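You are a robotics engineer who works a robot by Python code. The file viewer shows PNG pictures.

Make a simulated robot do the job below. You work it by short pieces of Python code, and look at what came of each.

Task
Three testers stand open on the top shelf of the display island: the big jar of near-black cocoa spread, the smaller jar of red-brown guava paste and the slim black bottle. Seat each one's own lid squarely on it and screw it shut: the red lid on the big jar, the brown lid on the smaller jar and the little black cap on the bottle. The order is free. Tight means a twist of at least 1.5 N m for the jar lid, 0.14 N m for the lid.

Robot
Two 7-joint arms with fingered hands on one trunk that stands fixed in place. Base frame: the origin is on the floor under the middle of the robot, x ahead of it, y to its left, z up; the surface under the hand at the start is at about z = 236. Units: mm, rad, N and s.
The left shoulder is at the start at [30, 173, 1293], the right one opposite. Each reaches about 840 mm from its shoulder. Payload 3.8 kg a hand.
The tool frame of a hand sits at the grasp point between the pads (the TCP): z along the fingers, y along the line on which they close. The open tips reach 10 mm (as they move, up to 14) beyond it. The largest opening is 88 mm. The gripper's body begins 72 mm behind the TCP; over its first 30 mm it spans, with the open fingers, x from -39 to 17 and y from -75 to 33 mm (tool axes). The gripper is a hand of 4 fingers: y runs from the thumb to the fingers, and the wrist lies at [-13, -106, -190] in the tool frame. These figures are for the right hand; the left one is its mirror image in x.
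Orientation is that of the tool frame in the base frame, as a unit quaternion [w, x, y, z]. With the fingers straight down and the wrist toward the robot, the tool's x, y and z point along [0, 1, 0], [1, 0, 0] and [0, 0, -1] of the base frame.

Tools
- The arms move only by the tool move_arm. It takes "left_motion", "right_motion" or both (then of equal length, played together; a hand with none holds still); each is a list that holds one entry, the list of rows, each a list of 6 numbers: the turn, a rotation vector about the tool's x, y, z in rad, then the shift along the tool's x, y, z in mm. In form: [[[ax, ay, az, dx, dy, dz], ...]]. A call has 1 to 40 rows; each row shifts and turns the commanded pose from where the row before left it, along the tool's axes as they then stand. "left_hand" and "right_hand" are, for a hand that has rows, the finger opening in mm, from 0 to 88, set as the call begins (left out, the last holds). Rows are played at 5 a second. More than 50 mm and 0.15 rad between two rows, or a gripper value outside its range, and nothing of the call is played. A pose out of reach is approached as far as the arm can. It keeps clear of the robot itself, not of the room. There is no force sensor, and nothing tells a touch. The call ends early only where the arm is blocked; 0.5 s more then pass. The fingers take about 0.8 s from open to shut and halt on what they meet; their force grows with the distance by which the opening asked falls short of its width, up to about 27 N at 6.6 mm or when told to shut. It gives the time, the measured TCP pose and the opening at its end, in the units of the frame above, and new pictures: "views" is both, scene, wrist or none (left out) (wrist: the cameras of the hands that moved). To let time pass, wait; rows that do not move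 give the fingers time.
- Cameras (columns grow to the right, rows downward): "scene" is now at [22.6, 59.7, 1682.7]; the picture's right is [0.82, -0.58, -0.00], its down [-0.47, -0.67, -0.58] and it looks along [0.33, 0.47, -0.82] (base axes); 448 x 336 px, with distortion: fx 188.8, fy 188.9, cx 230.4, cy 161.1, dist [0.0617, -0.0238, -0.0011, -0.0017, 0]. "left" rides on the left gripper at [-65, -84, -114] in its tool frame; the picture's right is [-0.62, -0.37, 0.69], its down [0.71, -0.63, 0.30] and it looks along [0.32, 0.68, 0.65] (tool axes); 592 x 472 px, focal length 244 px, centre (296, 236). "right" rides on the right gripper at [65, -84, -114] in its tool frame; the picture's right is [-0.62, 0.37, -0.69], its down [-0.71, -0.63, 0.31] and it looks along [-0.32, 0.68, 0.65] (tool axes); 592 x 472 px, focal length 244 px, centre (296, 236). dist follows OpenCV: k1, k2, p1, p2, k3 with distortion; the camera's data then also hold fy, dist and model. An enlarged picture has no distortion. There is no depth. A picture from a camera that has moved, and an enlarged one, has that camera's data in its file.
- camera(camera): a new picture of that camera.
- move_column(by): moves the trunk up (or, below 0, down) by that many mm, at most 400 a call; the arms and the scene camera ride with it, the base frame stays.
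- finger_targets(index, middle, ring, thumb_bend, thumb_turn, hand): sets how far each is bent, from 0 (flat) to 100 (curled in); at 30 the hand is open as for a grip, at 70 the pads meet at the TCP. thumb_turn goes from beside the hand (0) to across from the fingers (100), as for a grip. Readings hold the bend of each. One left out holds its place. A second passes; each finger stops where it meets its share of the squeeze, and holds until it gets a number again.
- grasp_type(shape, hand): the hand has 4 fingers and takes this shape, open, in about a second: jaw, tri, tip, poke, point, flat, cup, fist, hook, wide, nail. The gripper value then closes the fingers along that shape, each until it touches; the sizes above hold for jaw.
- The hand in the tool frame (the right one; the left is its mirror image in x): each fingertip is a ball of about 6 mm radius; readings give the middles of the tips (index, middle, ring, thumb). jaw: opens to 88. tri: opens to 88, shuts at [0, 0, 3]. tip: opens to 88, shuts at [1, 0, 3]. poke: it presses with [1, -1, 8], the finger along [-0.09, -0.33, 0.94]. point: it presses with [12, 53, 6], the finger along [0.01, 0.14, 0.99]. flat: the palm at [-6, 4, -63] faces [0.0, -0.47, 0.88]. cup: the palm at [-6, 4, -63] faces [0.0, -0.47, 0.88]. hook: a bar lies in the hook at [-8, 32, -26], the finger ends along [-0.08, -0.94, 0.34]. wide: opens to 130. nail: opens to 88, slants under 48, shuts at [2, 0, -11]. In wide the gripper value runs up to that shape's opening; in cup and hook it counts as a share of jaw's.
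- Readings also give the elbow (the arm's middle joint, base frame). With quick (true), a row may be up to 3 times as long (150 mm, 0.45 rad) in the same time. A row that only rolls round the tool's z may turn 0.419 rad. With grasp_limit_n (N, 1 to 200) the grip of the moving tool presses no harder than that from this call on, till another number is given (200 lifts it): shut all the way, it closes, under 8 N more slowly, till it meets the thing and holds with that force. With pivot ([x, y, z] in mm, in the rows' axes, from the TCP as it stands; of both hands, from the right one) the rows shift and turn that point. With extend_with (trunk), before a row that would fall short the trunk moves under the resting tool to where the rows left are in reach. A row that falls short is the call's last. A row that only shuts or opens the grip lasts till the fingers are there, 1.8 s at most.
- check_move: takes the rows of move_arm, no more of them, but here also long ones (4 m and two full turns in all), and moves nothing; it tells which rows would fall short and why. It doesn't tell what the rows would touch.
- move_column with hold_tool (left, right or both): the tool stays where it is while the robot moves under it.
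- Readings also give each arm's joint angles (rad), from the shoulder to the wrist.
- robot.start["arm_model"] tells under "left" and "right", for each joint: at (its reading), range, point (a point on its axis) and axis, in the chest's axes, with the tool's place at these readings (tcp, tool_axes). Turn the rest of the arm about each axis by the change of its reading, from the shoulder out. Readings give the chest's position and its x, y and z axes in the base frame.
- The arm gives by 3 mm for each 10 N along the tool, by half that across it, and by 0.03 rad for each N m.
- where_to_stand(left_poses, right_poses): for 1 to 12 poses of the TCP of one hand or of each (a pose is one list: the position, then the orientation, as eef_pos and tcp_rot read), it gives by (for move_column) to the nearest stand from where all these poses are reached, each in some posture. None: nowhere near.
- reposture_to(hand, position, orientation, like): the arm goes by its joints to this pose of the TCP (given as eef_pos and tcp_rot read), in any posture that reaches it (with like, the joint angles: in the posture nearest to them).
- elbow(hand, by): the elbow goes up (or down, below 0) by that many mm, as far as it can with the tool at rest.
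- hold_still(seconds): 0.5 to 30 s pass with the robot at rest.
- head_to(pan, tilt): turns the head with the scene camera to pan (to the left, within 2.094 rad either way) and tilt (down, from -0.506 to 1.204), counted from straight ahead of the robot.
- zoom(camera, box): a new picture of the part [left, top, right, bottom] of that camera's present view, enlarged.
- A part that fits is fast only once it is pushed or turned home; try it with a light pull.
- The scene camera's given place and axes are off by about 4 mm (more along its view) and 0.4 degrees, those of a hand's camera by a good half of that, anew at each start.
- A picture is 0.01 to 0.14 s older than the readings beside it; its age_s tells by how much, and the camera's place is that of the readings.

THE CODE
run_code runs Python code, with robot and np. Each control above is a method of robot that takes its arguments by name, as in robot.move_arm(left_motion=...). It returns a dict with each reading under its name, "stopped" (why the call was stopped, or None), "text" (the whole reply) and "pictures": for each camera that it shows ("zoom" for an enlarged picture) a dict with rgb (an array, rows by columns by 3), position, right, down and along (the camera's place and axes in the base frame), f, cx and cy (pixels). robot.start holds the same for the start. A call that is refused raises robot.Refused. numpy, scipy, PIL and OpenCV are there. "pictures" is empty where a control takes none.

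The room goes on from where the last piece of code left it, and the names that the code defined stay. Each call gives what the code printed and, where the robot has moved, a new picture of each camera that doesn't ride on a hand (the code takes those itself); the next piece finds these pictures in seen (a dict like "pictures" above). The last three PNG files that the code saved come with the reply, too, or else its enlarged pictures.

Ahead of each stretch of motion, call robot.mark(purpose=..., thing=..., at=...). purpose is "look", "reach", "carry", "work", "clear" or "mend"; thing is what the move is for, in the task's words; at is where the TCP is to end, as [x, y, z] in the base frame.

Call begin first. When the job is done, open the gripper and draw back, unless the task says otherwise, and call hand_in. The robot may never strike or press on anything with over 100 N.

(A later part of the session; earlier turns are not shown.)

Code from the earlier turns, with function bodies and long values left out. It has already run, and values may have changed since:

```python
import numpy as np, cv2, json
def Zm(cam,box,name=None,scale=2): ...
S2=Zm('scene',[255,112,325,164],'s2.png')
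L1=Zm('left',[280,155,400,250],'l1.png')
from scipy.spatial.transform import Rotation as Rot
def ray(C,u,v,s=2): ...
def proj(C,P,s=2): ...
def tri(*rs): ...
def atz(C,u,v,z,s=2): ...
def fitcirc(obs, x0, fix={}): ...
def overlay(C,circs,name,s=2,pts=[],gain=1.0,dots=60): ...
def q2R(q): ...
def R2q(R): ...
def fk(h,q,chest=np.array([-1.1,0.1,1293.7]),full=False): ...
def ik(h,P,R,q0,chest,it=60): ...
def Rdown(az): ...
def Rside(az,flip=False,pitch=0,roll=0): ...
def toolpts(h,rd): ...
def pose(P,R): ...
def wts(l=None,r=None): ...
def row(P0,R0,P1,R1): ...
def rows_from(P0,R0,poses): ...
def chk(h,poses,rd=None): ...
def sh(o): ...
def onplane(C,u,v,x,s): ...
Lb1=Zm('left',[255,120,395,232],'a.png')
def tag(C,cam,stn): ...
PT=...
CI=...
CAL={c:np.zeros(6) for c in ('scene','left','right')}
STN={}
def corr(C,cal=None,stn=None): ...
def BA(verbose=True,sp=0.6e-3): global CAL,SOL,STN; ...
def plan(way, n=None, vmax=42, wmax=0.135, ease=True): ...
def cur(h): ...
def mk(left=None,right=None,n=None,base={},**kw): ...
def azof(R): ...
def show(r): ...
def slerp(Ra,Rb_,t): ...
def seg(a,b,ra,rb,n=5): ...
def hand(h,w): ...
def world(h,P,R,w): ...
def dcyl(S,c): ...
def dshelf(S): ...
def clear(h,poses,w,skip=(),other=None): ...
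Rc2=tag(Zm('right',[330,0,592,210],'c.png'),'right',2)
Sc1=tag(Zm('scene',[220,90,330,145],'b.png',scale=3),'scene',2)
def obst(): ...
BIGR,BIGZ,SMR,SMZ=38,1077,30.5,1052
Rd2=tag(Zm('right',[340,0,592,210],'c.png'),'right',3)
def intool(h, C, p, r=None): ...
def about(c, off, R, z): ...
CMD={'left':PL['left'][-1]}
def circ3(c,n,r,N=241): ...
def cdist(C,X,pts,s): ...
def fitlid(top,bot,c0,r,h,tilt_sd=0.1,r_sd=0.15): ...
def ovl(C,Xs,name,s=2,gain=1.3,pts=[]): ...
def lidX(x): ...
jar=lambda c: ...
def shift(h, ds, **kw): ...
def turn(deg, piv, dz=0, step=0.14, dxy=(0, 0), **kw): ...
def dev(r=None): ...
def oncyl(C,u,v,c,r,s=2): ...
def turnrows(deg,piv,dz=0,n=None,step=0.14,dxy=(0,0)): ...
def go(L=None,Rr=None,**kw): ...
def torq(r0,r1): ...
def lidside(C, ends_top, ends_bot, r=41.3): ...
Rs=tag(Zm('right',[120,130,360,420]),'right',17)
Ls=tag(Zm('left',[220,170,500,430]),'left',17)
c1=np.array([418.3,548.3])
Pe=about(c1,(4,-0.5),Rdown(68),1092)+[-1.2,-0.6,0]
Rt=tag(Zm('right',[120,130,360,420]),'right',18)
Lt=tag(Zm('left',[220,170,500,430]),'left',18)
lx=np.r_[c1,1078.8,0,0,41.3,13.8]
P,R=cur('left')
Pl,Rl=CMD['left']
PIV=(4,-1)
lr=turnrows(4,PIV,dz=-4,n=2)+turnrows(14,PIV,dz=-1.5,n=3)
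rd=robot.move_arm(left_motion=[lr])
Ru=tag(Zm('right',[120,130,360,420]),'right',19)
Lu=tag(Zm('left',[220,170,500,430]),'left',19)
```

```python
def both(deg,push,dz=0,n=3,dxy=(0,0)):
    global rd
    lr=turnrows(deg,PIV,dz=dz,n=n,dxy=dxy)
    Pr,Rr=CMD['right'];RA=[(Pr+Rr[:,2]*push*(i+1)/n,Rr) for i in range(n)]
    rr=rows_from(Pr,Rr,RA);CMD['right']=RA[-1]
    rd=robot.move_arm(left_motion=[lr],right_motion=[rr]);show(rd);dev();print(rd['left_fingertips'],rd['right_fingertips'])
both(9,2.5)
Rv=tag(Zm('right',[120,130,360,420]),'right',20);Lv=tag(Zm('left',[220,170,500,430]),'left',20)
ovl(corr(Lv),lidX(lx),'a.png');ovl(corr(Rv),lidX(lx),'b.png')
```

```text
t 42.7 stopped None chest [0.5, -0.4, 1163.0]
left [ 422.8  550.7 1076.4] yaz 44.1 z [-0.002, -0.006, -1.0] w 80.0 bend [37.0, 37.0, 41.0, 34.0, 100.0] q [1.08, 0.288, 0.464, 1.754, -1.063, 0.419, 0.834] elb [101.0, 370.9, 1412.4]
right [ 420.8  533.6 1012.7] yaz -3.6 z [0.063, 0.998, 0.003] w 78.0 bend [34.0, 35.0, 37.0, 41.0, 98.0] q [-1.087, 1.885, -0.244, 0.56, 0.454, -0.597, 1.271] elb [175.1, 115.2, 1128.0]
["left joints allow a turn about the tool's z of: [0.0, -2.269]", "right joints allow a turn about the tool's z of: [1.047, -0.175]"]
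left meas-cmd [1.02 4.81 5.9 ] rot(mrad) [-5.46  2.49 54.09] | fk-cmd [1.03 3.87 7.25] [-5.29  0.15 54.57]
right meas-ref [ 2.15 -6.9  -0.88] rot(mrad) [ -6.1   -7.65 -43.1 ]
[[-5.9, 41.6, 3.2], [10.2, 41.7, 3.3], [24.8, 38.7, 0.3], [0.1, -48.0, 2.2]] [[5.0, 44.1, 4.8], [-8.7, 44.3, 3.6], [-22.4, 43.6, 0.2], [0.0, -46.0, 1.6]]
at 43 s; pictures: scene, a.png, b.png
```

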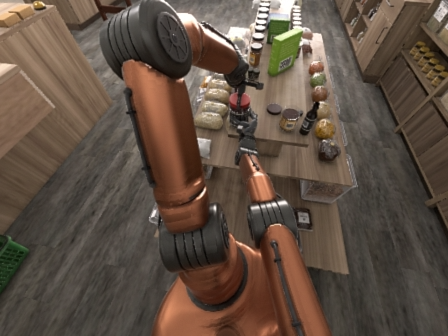

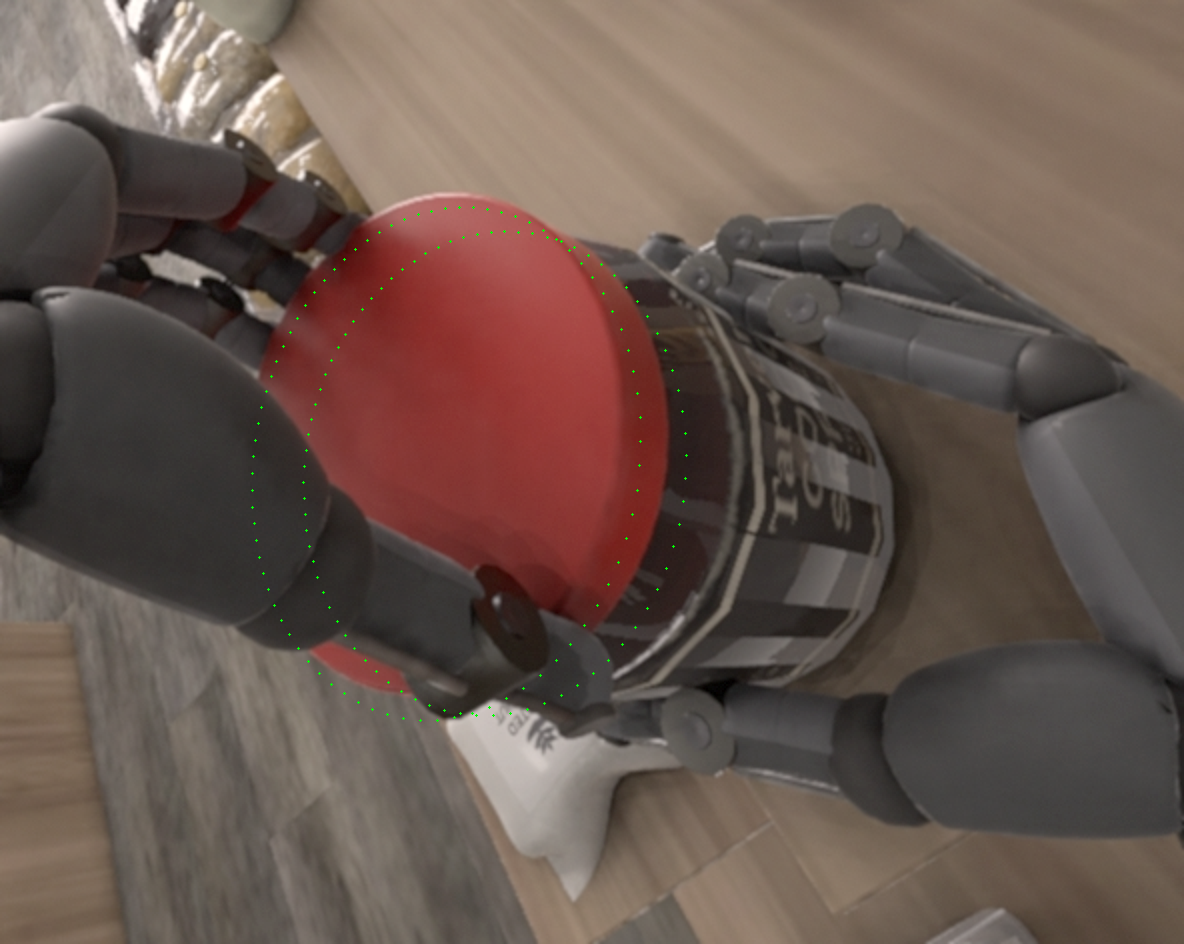

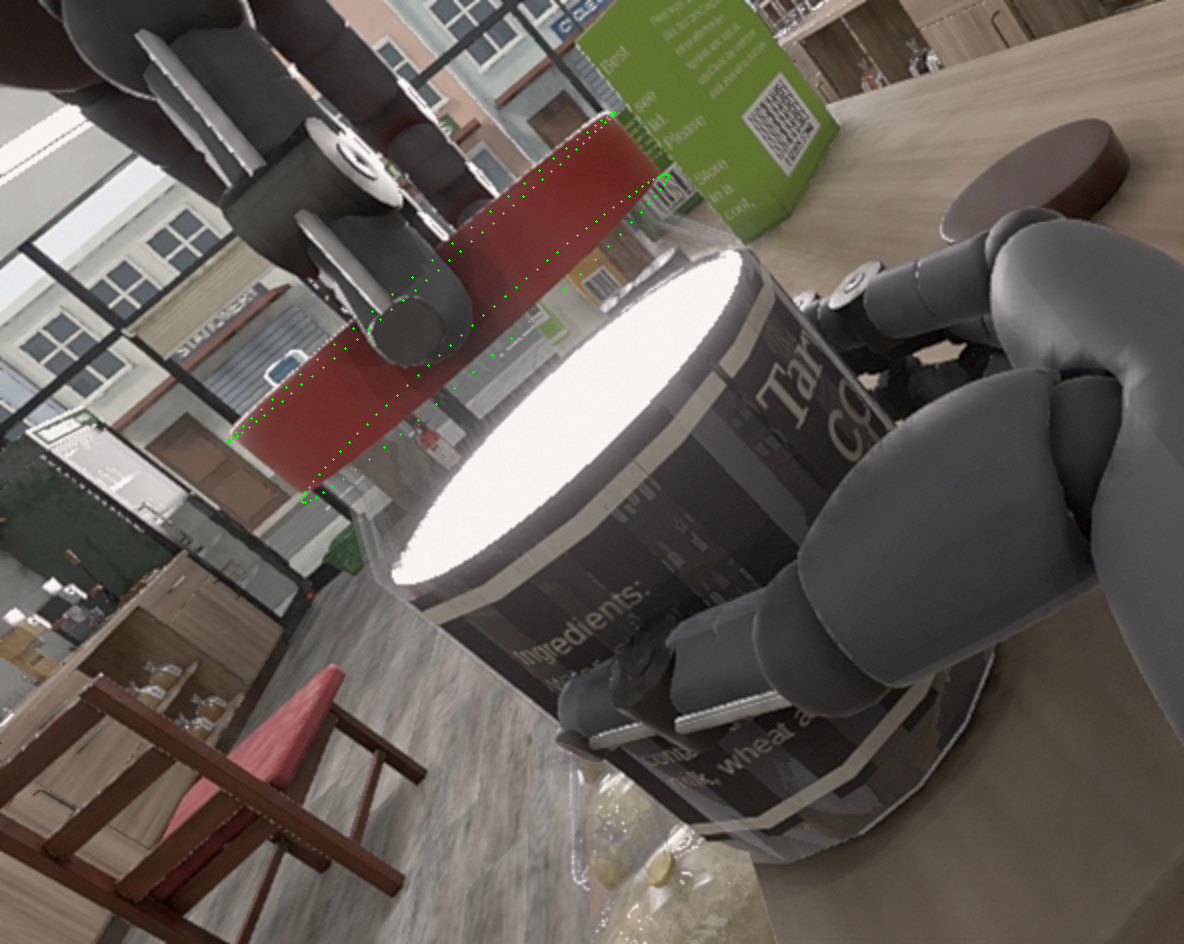

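```python
both(4,1.5,n=2)
Rw_=tag(Zm('right',[120,130,360,420]),'right',21);Lw_=tag(Zm('left',[220,170,500,430]),'left',21)
ovl(corr(Lw_),lidX(lx),'a.png');ovl(corr(Rw_),lidX(lx),'b.png')
```

```text
t 43.6 stopped None chest [0.3, 0.5, 1163.5]
left [ 418.9  553.6 1077.4] yaz 39.7 z [-0.002, 0.001, -1.0] w 74.5 bend [37.0, 37.0, 42.0, 33.0, 100.0] q [1.15, 0.293, 0.518, 1.747, -0.977, 0.386, 0.663] elb [97.3, 373.9, 1410.6]
right [ 421.2  537.  1013. ] yaz -3.3 z [0.058, 0.998, 0.006] w 77.9 bend [33.0, 35.0, 37.0, 41.0, 98.0] q [-1.084, 1.895, -0.244, 0.536, 0.457, -0.583, 1.264] elb [172.8, 112.2, 1124.7]
["left joints allow a turn about the tool's z of: [0.0, -2.443]", "right joints allow a turn about the tool's z of: [1.047, 0.0]"]
left meas-cmd [-2.71  7.94  6.9 ] rot(mrad) [ 0.89  1.79 46.94] | fk-cmd [-1.3   8.36  7.56] [ 1.5   1.16 46.59]
right meas-ref [ 2.52 -5.   -0.59] rot(mrad) [ -3.08  -6.71 -38.13]
[[-6.5, 43.3, 3.3], [10.2, 41.7, 3.3], [21.8, 37.3, -0.1], [13.7, -45.1, 0.0]] [[5.0, 44.1, 4.8], [-8.7, 44.3, 3.6], [-22.4, 43.6, 0.2], [0.0, -46.0, 1.6]]
at 44 s; pictures: scene, a.png, b.png
```

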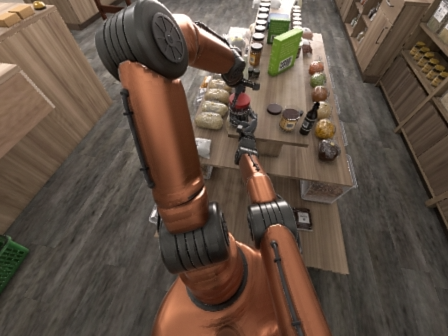

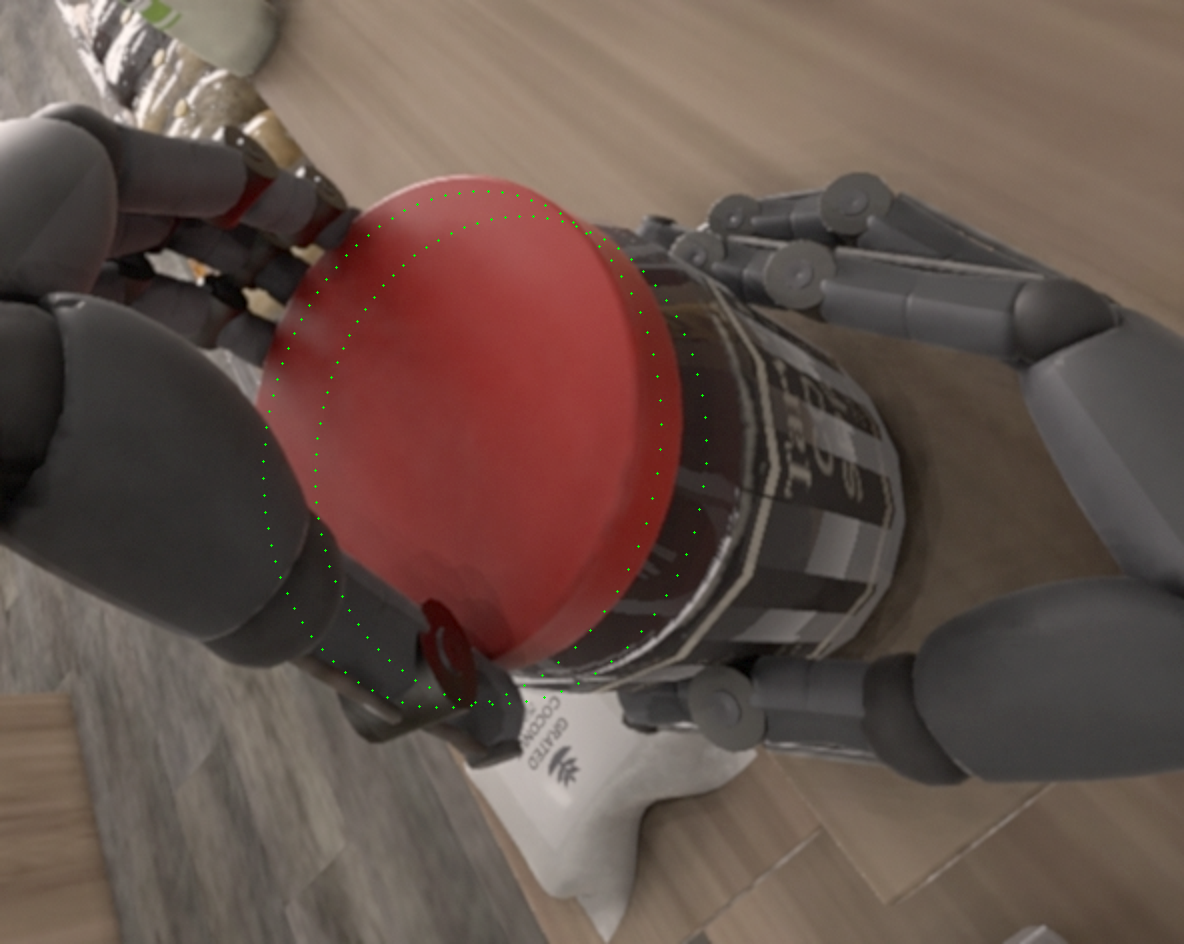

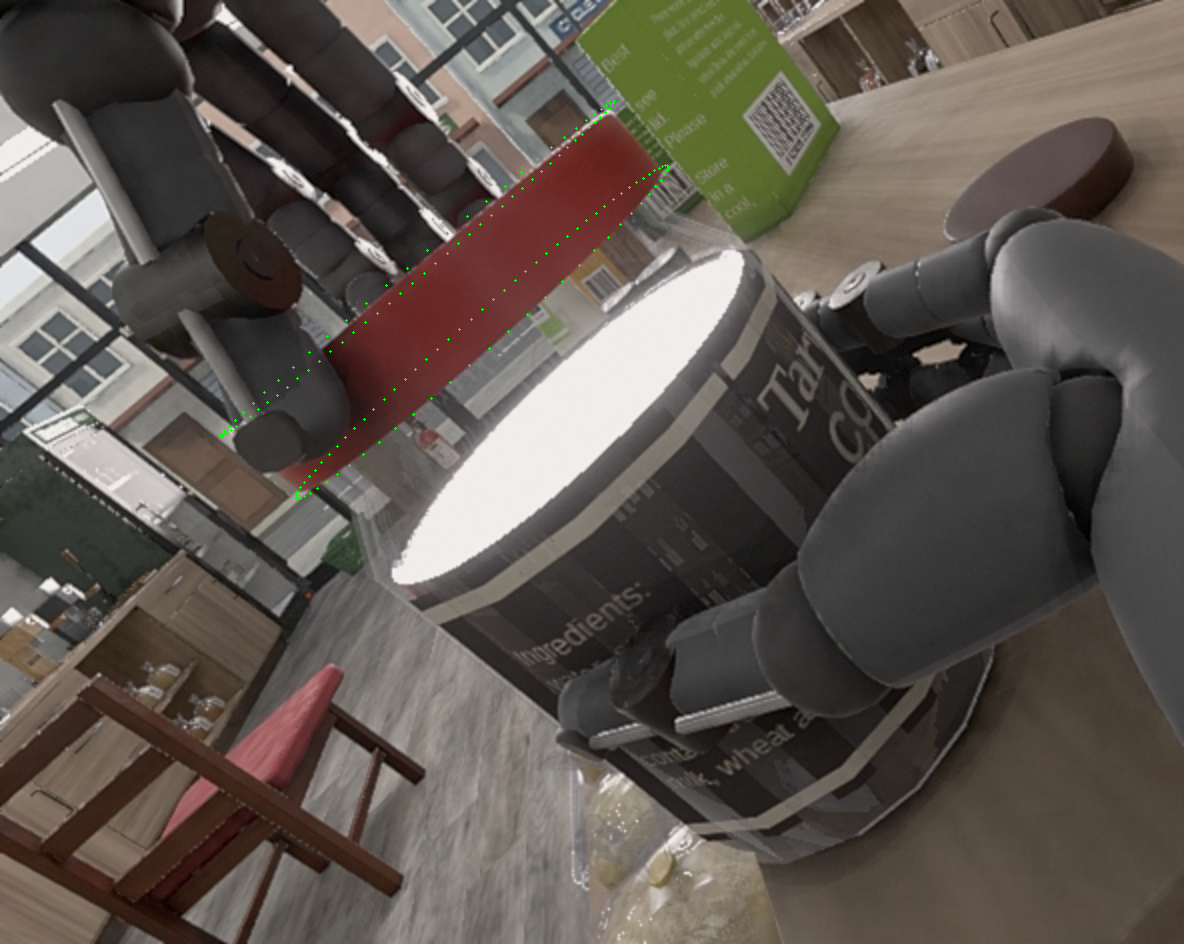

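```python
BIG=np.array([420.,552.]);BIGR,BIGZ=42,1079
SM=SOL['Osmall'][:2].copy();BO=SOL['mouth'][:2].copy();CAP=SOL['cap'][:2].copy();BROWN=SOL['ObrownT'][:2].copy();ZS=(SOL['cL'][2]+SOL['cR'][2])/2
print(SM,BO,CAP,BROWN,ZS)
cRc=corr(Rc2)
# bottle and small jar body radii from silhouettes
print('bottle r', [np.round(np.cross(np.r_[BO-ray(cRc,*p)[0][:2],0],np.r_[ray(cRc,*p)[1][:2]/np.linalg.norm(ray(cRc,*p)[1][:2]),0])[2],1) for p in ((442,270),(697,100),(556,522),(804,395))])
c_=corr(Rd2);print('small r', [np.round(np.cross(np.r_[SM-ray(c_,*p)[0][:2],0],np.r_[ray(c_,*p)[1][:2]/np.linalg.norm(ray(c_,*p)[1][:2]),0])[2],1) for p in ((393,480),(888,150),(520,720),(1003,510))])
shL=np.array(rd['chest position'])+[29.7,173.5,0];shR=np.array(rd['chest position'])+[29.7,-173.5,0]
def Rlean(az,lean,pitch=0): return Rdown(az)@Rot.from_euler('yx',[-lean,pitch],degrees=True).as_matrix()
for lean in (0,8,14,20):
    for az in (-15,-8,0,8,16,24):
        R=Rlean(az,lean);P=np.r_[CAP,ZS+12.5];W=P+R@np.array([13,-106,-190])
        c=clear('left',[(P,R)],45,skip=('big',))
        print(lean,az,'reach',int(np.linalg.norm(W-shL)),{k:v[:2] for k,v in c.items()})
for az in (70,80,88,96):
    R=Rside(az);P=np.r_[BO,1025]-3*R[:,2];W=P+R@np.array([-13,-106,-190])
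    print('bo',az,int(np.linalg.norm(W-shR)),clear('right',[(P,R)],64),clear('right',[(P,R)],42,skip=('bottle',))['small'])
```

```text
[574.46 407.45] [607.67 340.54] [674.5  428.13] [602.54 517.25] 959.4557269523222
bottle r [np.float64(19.7), np.float64(-20.5), np.float64(20.3), np.float64(-20.2)]
small r [np.float64(35.5), np.float64(-36.1), np.float64(35.7), np.float64(-35.4)]
0 -15 reach 619 {'small': (21.2, 'cam'), 'bottle': (25.4, 'cam'), 'shelf': (2.5, 'fing')}
0 -8 reach 610 {'small': (19.1, 'palm'), 'bottle': (13.5, 'cam'), 'shelf': (2.5, 'fing')}
0 0 reach 601 {'small': (15.3, 'palm'), 'bottle': (-1.8, 'cam'), 'shelf': (2.5, 'fing')}
0 8 reach 593 {'small': (12.3, 'palm'), 'bottle': (-17.2, 'cam'), 'shelf': (2.5, 'fing')}
0 16 reach 588 {'small': (10.5, 'palm'), 'bottle': (-26.9, 'cam'), 'shelf': (2.5, 'fing')}
0 24 reach 586 {'small': (9.7, 'palm'), 'bottle': (-15.6, 'cam'), 'shelf': (2.5, 'fing')}
8 -15 reach 638 {'small': (29.4, 'cam'), 'bottle': (38.4, 'cam'), 'shelf': (1.3, 'fing')}
8 -8 reach 625 {'small': (25.8, 'wrist'), 'bottle': (26.2, 'cam'), 'shelf': (1.3, 'fing')}
8 0 reach 613 {'small': (20.2, 'wrist'), 'bottle': (12.1, 'cam'), 'shelf': (1.3, 'fing')}
8 8 reach 602 {'small': (15.0, 'wrist'), 'bottle': (-1.8, 'cam'), 'shelf': (1.3, 'fing')}
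8 16 reach 593 {'small': (10.7, 'palm'), 'bottle': (-13.5, 'cam'), 'shelf': (1.3, 'fing')}
8 24 reach 586 {'small': (7.2, 'palm'), 'bottle': (-21.3, 'cam'), 'shelf': (1.3, 'fing')}
14 -15 reach 651 {'small': (31.4, 'thumb'), 'bottle': (49.4, 'cam'), 'shelf': (-0.1, 'fing')}
14 -8 reach 637 {'small': (29.5, 'thumb'), 'bottle': (38.0, 'cam'), 'shelf': (-0.1, 'fing')}
14 0 reach 622 {'small': (24.3, 'wrist'), 'bottle': (24.8, 'cam'), 'shelf': (-0.1, 'fing')}
14 8 reach 609 {'small': (16.9, 'wrist'), 'bottle': (11.9, 'cam'), 'shelf': (-0.1, 'fing')}
14 16 reach 596 {'small': (11.5, 'wrist'), 'bottle': (0.1, 'cam'), 'shelf': (-0.1, 'fing')}
14 24 reach 586 {'small': (6.4, 'palm'), 'bottle': (-11.3, 'cam'), 'shelf': (-0.1, 'fing')}
20 -15 reach 665 {'small': (31.3, 'thumb'), 'bottle': (61.5, 'cam'), 'shelf': (-2.4, 'fing')}
20 -8 reach 649 {'small': (29.4, 'thumb'), 'bottle': (50.7, 'cam'), 'shelf': (-2.4, 'fing')}
20 0 reach 632 {'small': (27.9, 'thumb'), 'bottle': (38.2, 'cam'), 'shelf': (-2.4, 'fing')}
20 8 reach 616 {'small': (21.0, 'wrist'), 'bottle': (25.8, 'cam'), 'shelf': (-2.4, 'fing')}
20 16 reach 601 {'small': (11.8, 'wrist'), 'bottle': (13.9, 'cam'), 'shelf': (-2.4, 'fing')}
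20 24 reach 588 {'small': (6.3, 'wrist'), 'bottle': (2.0, 'cam'), 'shelf': (-2.4, 'fing')}
bo 70 573 {'big': (197.3, 'thumb', 0), 'small': (10.5, 'thumb', 0), 'bottle': (8.4, 'fing', 0), 'shelf': (30.4, 'palm', 0)} (14.3, 'thumb', 0)
bo 80 577 {'big': (201.9, 'thumb', 0), 'small': (17.3, 'thumb', 0), 'bottle': (8.4, 'fing', 0), 'shelf': (34.0, 'palm', 0)} (19.1, 'thumb', 0)
bo 88 586 {'big': (206.2, 'thumb', 0), 'small': (22.8, 'thumb', 0), 'bottle': (8.4, 'fing', 0), 'shelf': (37.4, 'fing', 0)} (23.1, 'thumb', 0)
bo 96 601 {'big': (211.0, 'thumb', 0), 'small': (28.3, 'thumb', 0), 'bottle': (8.4, 'fing', 0), 'shelf': (36.5, 'fing', 0)} (27.1, 'thumb', 0)
at 44 s; pictures: none, as the robot has not moved
```

```python
robot.mark(purpose='clear',thing='big jar',at=[425,550,1115])
Pl,Rl=CMD['left'];Pr,Rr=CMD['right']
Pl1=np.array([419.8,549.0,1075.0]);Rl1=Rdown(43);Pr1=np.array([420.3,535.0,Pr[2]]);Rr1=Rot.from_euler('z',-1.3,degrees=True).as_matrix()@Rr
LA=[(Pl+(Pl1-Pl)*t,slerp(Rl,Rl1,t)) for t in (.5,1)];RA=[(Pr+(Pr1-Pr)*t,slerp(Rr,Rr1,t)) for t in (.5,1)]
rd=go(LA,RA);dev()
LA=[(Pl1+[0,0,dz],Rdown(a)) for dz,a in ((0,43),(2,43),(12,42),(28,39),(42,35))]
RA=[(Pr1-Rr1[:,2]*d,Rr1) for d in (0,3,25,55,80)]
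rd=go(LA,RA,left_hand=98,right_hand=108);show(rd);dev()
Rx=tag(Zm('right',[60,130,330,420],'b.png'),'right',22);Sx=tag(Zm('scene',[212,85,342,165],'a.png'),'scene',22)
```

```text
left meas-cmd [-0.9  5.1  3.8] rot(mrad) [0.56 6.3  1.33] | fk-cmd [-0.82  4.57  4.52] [1.95 5.97 1.38]
right meas-ref [ 0.   -0.2  -0.49] rot(mrad) [ 0.93 -2.79 -7.42]
t 47.5 stopped None chest [-0.5, 0.7, 1162.2]
left [ 420.6  551.2 1117.6] yaz 35.2 z [0.001, -0.007, -1.0] w 99.4 bend [27.0, 27.0, 26.0, 13.0, 98.0] q [1.265, 0.241, 0.656, 1.689, -0.695, 0.463, 0.325] elb [83.0, 364.9, 1415.2]
right [ 417.   454.7 1011. ] yaz -2.7 z [0.047, 0.999, 0.009] w 106.4 bend [23.0, 23.0, 22.0, 0.0, 100.0] q [-1.124, 1.599, -0.302, 1.244, 0.225, -0.948, 1.585] elb [178.5, 108.7, 1217.6]
["left joints allow a turn about the tool's z of: [1.745, -2.269]", "right joints allow a turn about the tool's z of: [2.269, -1.047]"]
left meas-cmd [0.8 2.2 0.6] rot(mrad) [-7.17 -0.78  4.02] | fk-cmd [-0.88  2.23  1.72] [-6.33 -0.36  1.95]
right meas-ref [ 0.11 -0.38 -1.87] rot(mrad) [-0.05 -1.78 -4.39]
at 48 s; pictures: scene, b.png, a.png
```

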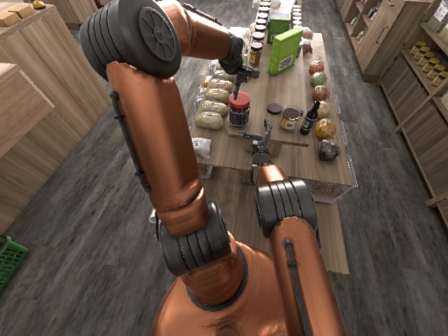

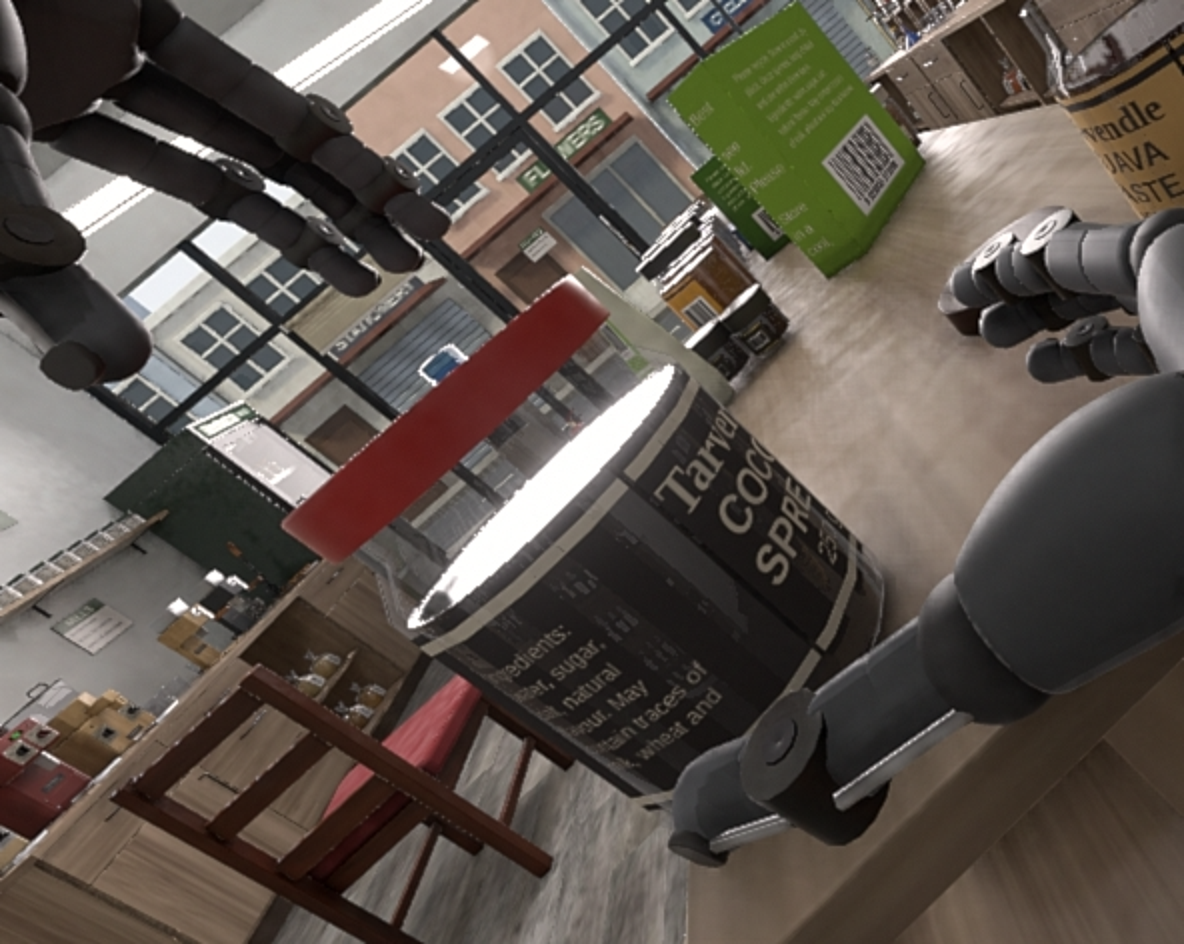

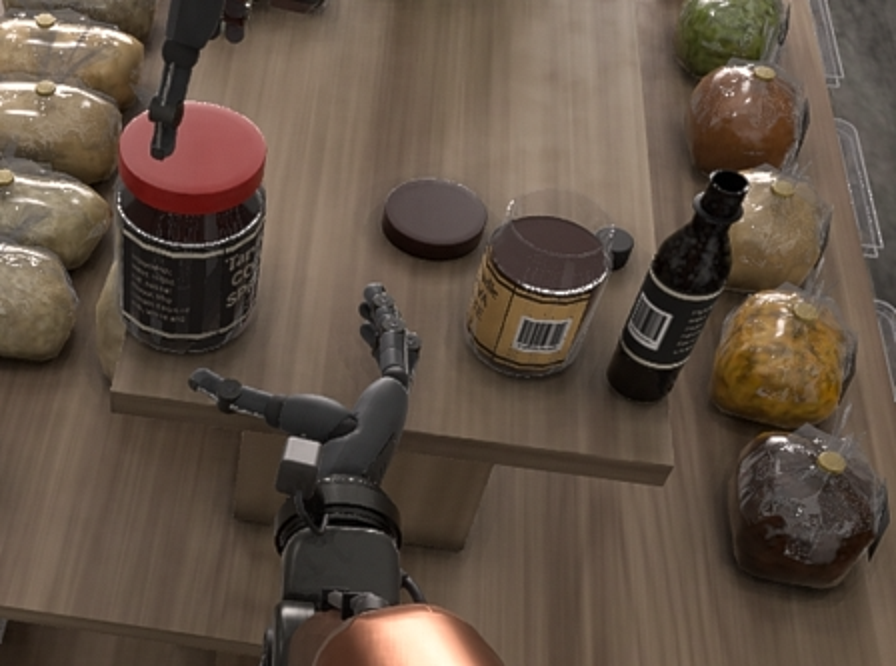

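```python
c,zs,m=lidside(corr(Rx),[(281,524),(571,276)],[(336,564),(611,317)]);print(c,zs,oncyl(corr(Rx),627,480,c,43));BIG=c
def obst():
    return {'big':[(*BIG,45,ZS,1056),(*BIG,42,ZS,1079)],'small':[(*SM,36.5,ZS,1035),(*SM,SMR,ZS,SMZ)],'bottle':[(*BO,21,ZS,1070),(*BO,14,ZS,1094),(*BO,BOR,ZS,BOZ)]}
SMR,SMZ,BOR,BOZ=30.5,1053,10.5,1108
AZC=-8
Lw=[(np.array([560,497,1112.]),Rdown(12)),(np.array([648,446,1080.]),Rdown(-3)),(np.r_[CAP+[-1,0],1030],Rdown(AZC))]
Rb_=Rside(80)
Rw=[(np.array([448,340,1020.]),Rside(86)),(np.array([525,262,1028.]),Rside(82)),(np.r_[BO,1030]-70*Rb_[:,2],Rb_)]
mv,PL=mk(Lw,Rw,base=CMD)
print(len(PL['left']),clear('left',PL['left'],90,other=PL['right']),clear('right',PL['right'],100))
print(sh(robot.check_move(**mv)))
print(sh(robot.check_move(left_motion=[rows_from(*CMD['left'],PL['left']+[(np.r_[CAP,ZS+12],Rdown(AZC))])])))
for (a,b),(c,d) in zip(PL['left'],PL['right']): print(a,round(azof(b)),'|',c)
```

```text
[421.18 553.49] [[1079.8 1079.5]
 [1065.9 1065.3]] (array([ 414.2,  511.1, 1038.8]), -99.3)
9 {'big': (29.1, 'thumb', 1), 'small': (10.7, 'thumb', 8), 'bottle': (36.5, 'cam', 8), 'shelf': (60.6, 'fing', 8), 'other': (118.9, 'thumb', 0)} {'big': (79.5, 'thumb', 0), 'small': (48.7, 'fing', 1), 'bottle': (55.8, 'fing', 6), 'shelf': (20.8, 'fing', 0)}
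['every row is in reach', 'left fingertips at the last pose, as now bent (base frame): [[728.0, 418.0, 1032.0], [730.0, 432.0, 1031.0], [732.0, 446.0, 1034.0], [620.0, 438.0, 1032.0]]']
['every row is in reach']
[ 441.99  542.63 1116.88] 32 | [ 418.77  432.16 1014.03]
[ 481.2   529.61 1116.05] 25 | [ 427.32  392.98 1016.27]
[ 518.98  515.   1114.51] 19 | [ 440.26  357.33 1018.67]
[ 555.39  499.13 1112.33] 13 | [ 456.41  323.92 1021.32]
[ 592.15  480.3  1106.41] 6 | [ 481.89  288.04 1024.53]
[ 627.35  459.28 1093.21] 1 | [ 513.21  264.24 1027.32]
[ 653.4   442.43 1074.37] -4 | [ 547.11  262.4  1028.91]
[ 668.04  432.34 1046.72] -7 | [ 578.65  266.59 1029.76]
[ 673.5   428.13 1030.  ] -8 | [ 595.51  271.6  1030.  ]
at 48 s; pictures: scene
```

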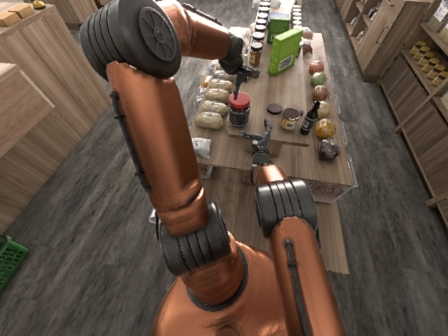

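```python
robot.mark(purpose='reach',thing='little black cap and bottle',at=[*CAP.tolist(),971.5])
rd=go(PL['left'],PL['right'],left_hand=48,right_hand=66,views='wrist');show(rd);dev();print(rd['left_fingertips'],rd['right_fingertips'])
La=tag(rd['pictures']['left'],'left',23);Ra=tag(rd['pictures']['right'],'right',23)
cs=[np.r_[CAP,975.2,12.7],SOL['Osmall'],np.r_[BO,1107.5,9.8],SOL['ObrownT']]
overlay(corr(La),cs,'a.png');overlay(corr(Ra),cs,'b.png')
```

```text
t 49.9 stopped None chest [0.2, 1.2, 1162.9]
left [ 674.2  428.3 1030.8] yaz -7.7 z [-0.006, -0.005, -1.0] w 46.7 bend [49.0, 48.0, 48.0, 49.0, 100.0] q [0.641, 1.121, 0.819, 0.595, -0.798, 0.92, -0.44] elb [290.2, 362.1, 1220.2]
right [ 594.   271.7 1031.3] yaz -10.1 z [0.175, 0.985, 0.0] w 67.3 bend [40.0, 40.0, 40.0, 39.0, 99.0] q [-0.794, 1.47, -0.518, 1.342, -0.119, -1.016, 1.878] elb [270.4, 31.0, 1243.2]
["left joints allow a turn about the tool's z of: [0.0, -1.396]", "right joints allow a turn about the tool's z of: [0.873, -1.222]"]
left meas-cmd [0.7  0.17 0.8 ] rot(mrad) [-5.25  6.04  5.17] | fk-cmd [-0.49  1.73 -1.28] [-4.18  8.65  5.07]
right meas-ref [-1.51  0.1   1.3 ] rot(mrad) [-0.    0.   -1.72]
[[-5.0, 30.0, 3.3], [8.9, 30.5, 2.4], [21.9, 30.3, 0.2], [0.0, -30.3, 1.6]] [[5.5, 38.8, 4.3], [-9.3, 39.0, 3.0], [-23.4, 39.3, 0.2], [-0.3, -40.5, 2.5]]
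at 50 s; pictures: scene, a.png, b.png
```

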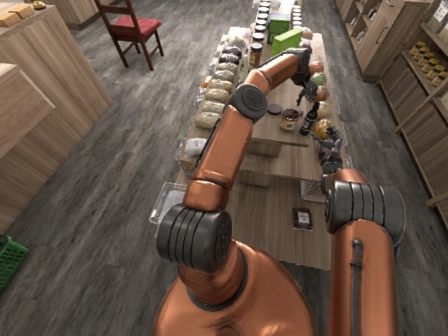

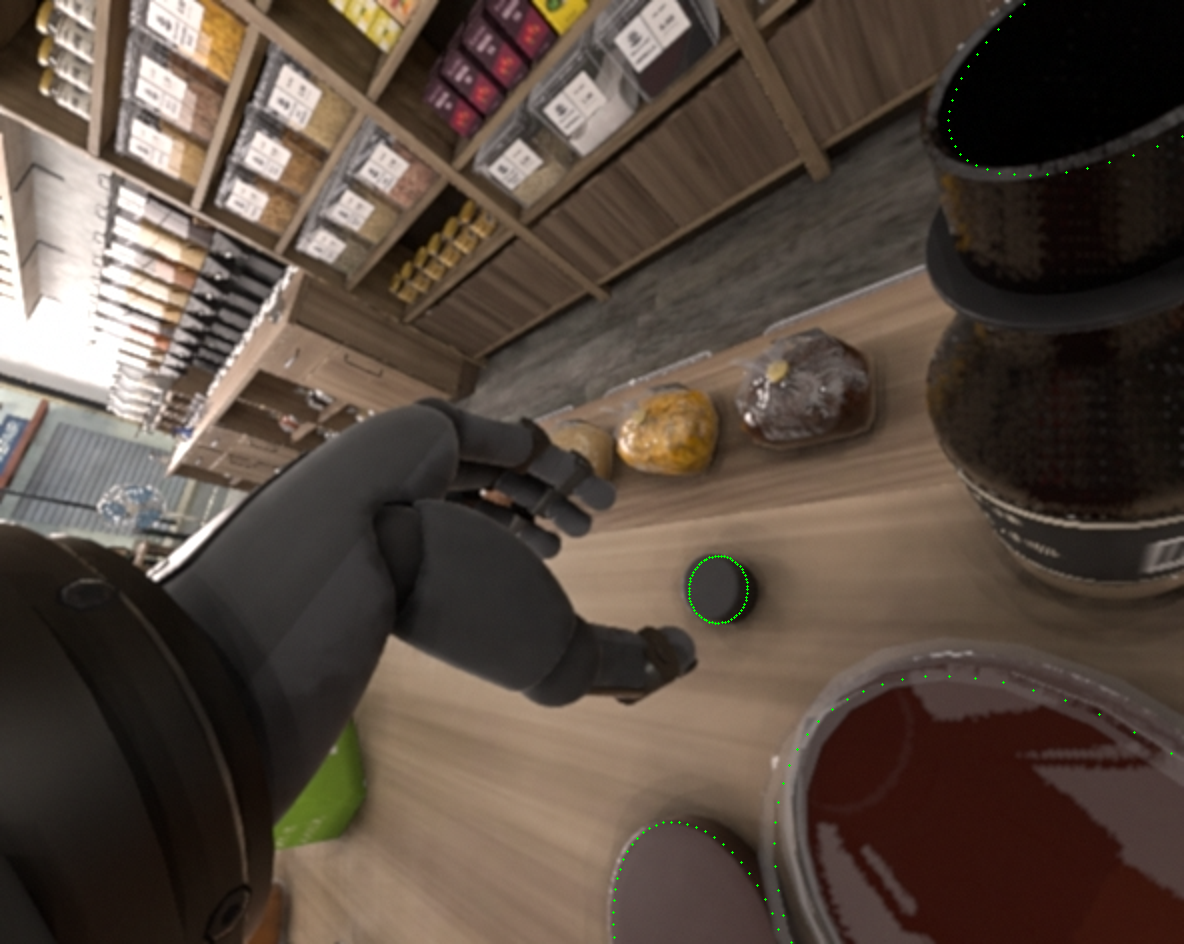

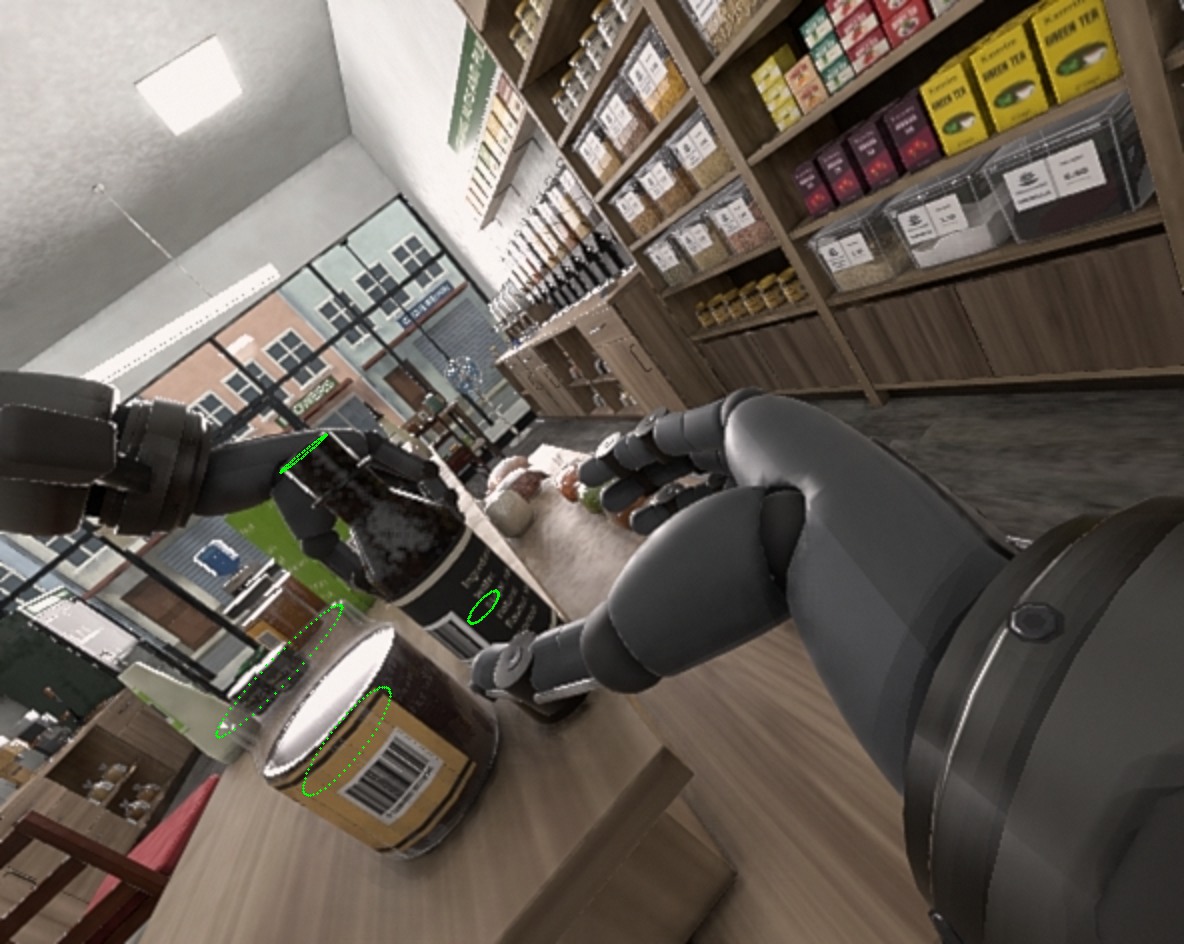

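```python
La1=tag(Zm('left',[310,255,410,335]),'left',23);Ra1=tag(Zm('right',[120,195,220,275]),'right',23)
La2=tag(Zm('left',[370,290,592,472]),'left',23)
cs=[np.r_[CAP,975.2,12.7],np.r_[CAP,ZS,12.7],SOL['Osmall'],np.r_[BO,1107.5,9.8]]
overlay(corr(La1),cs,'a.png',gain=1.8,dots=40);overlay(corr(Ra1),cs,'b.png',gain=1.8,dots=30);overlay(corr(La2),cs,'c.png',gain=1.3)
```

```text
at 50 s; pictures: a.png, b.png, c.png
```

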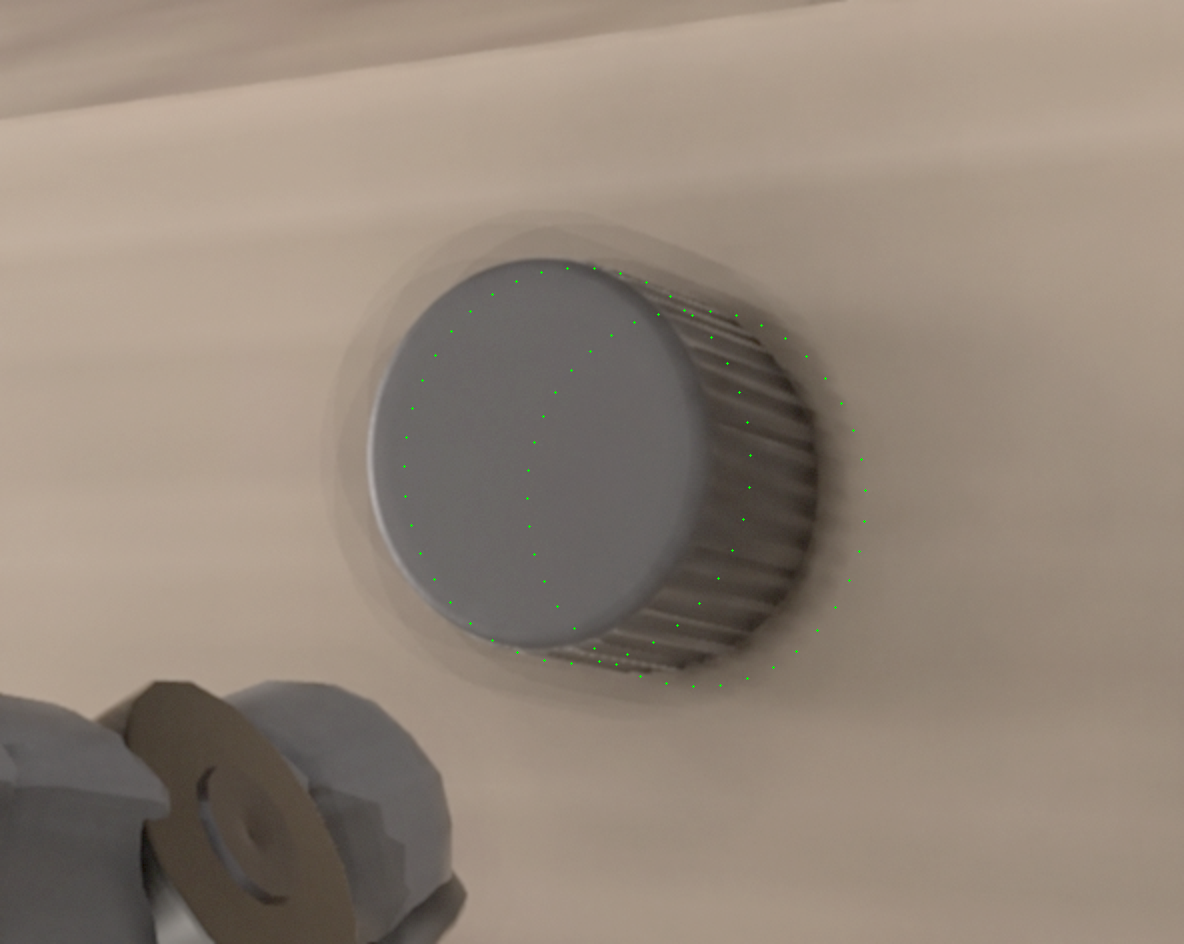

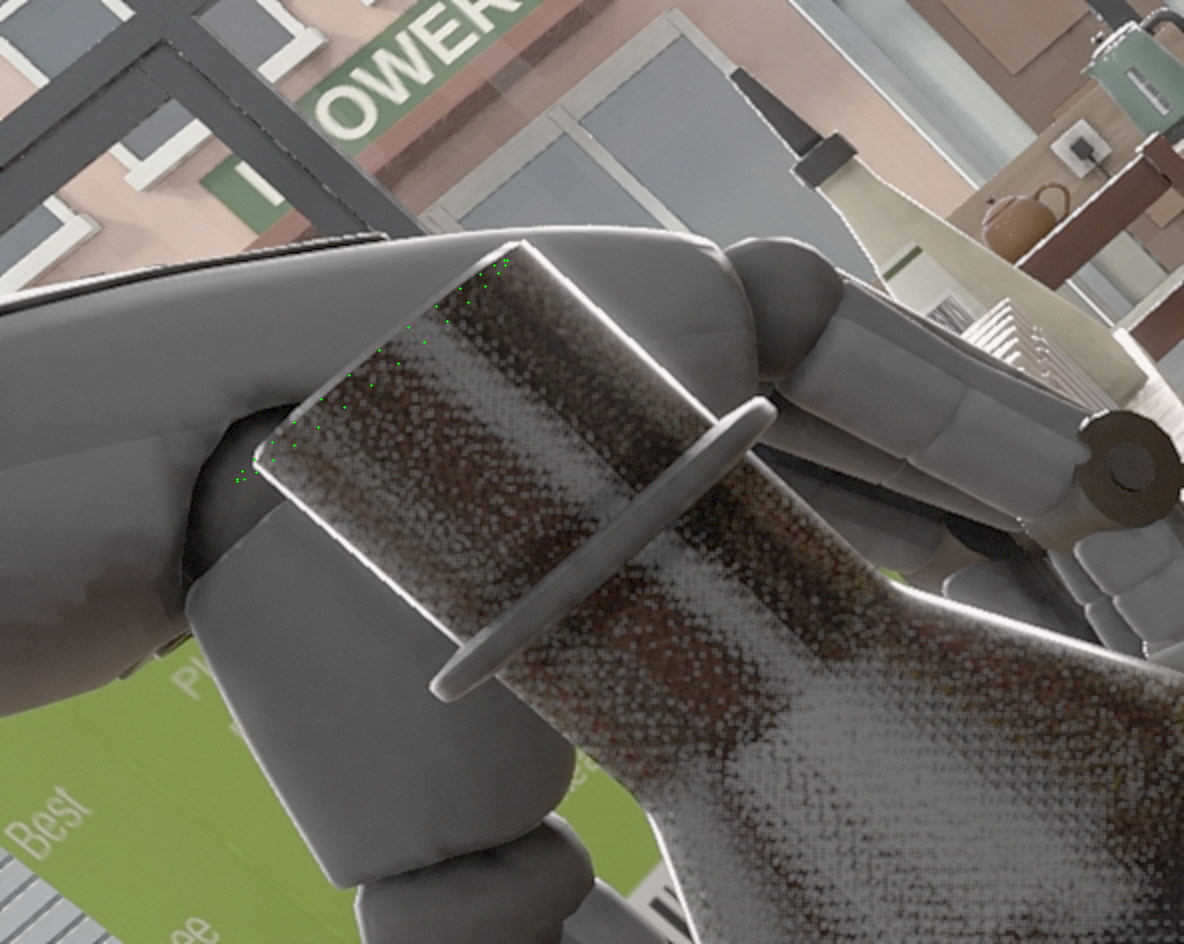

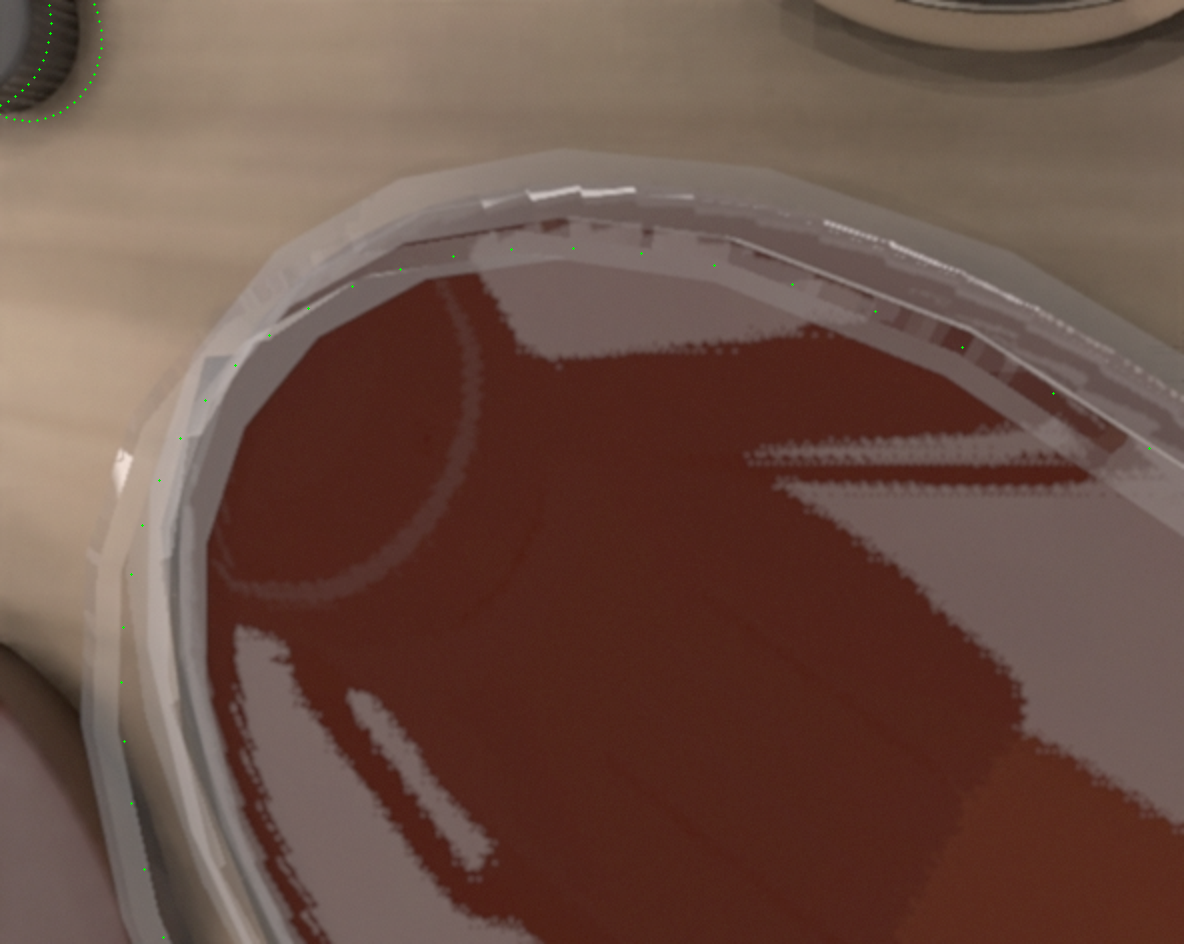

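```python
for k in ('heldT','heldB'): CI.pop(k)
CI['capT']=dict(x0=[676,429,975,12.5],obs=[(La1,[(369,450),(540,259),(712,450),(540,647),(420,312),(660,305),(660,592),(420,595)],2),(S2,[(478,237),(512,260),(482,283),(450,247)],2),(L1,[(366,540),(415,486),(438,515),(390,571)],2),(Sc1,[(1021,437),(990,410),(995,453)],3)])
CI['mouth']=dict(x0=[608,340,1107.5,10],obs=[(La,[(928,125),(950,170),(1030,178),(1130,150),(950,62),(1000,15)],2),(Ra1,[(253,464),(526,240),(370,352)],2),(S2,[(611,222),(640,203),(671,228),(643,248)],2),(Lb1,[(160,170),(212,91),(216,125),(170,130)],2)])
PT['mouth'].append((Ra1,388,353,2));PT['cR'].append((Ra,664,747,2));PT['dark'].append((La,779,371,2))
BA(False)
for k in ('OcapT','Omouth','Osmall','ObrownT','cR','cL'):print(k,SOL[k])
print(CAL,STN[('left',23)],STN[('right',23)])
ct=SOL['OcapT'];print(fitcirc([(corr(La1),[(819,480),(790,370),(790,595),(720,655),(745,330)],2)],[*ct[:2],ZS,12.7],fix={0:ct[0],1:ct[1],3:12.7}))
print('cap in tool',intool('left',La,ct[:3]),'bottle in right tool',intool('right',Ra,SOL['Omouth'][:3]))
print(lidside(corr(Ra1),[(253,464),(526,240)],[(462,645),(718,420)],r=9.9))
```

```text
OcapT [676.74 428.92 974.12  12.86]
Omouth [ 608.42  340.32 1107.33    9.9 ]
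Osmall [ 574.78  407.43 1052.39   29.85]
ObrownT [602.87 517.3  972.64  33.67]
cR [574.89 282.59 959.04]
cL [340.59 517.33 959.14]
{'scene': array([-3.14,  4.76, -5.15,  2.02, -1.86,  7.11]), 'left': array([ 0.79, -0.58,  3.52, -0.33, -1.35, -0.61]), 'right': array([ 3.82,  0.47, -0.2 , -0.33,  1.28, -1.26])} [-0.12  0.53 -0.1   0.58  0.04 -0.35] [-0.38 -0.06  0.01 -0.17  0.66 -0.17]
(array([676.74, 428.92, 958.89,  12.7 ]), array([-0.2,  0.2,  0.1,  0. , -0.1]))
cap in tool [ 1.8   3.28 56.41] bottle in right tool [76.39  2.8  69.86]
(array([607.84, 339.42]), array([[1107.3, 1107.3],
       [1091.9, 1092. ]]), np.float64(54.4))
at 50 s; pictures: none, as the robot has not moved
```

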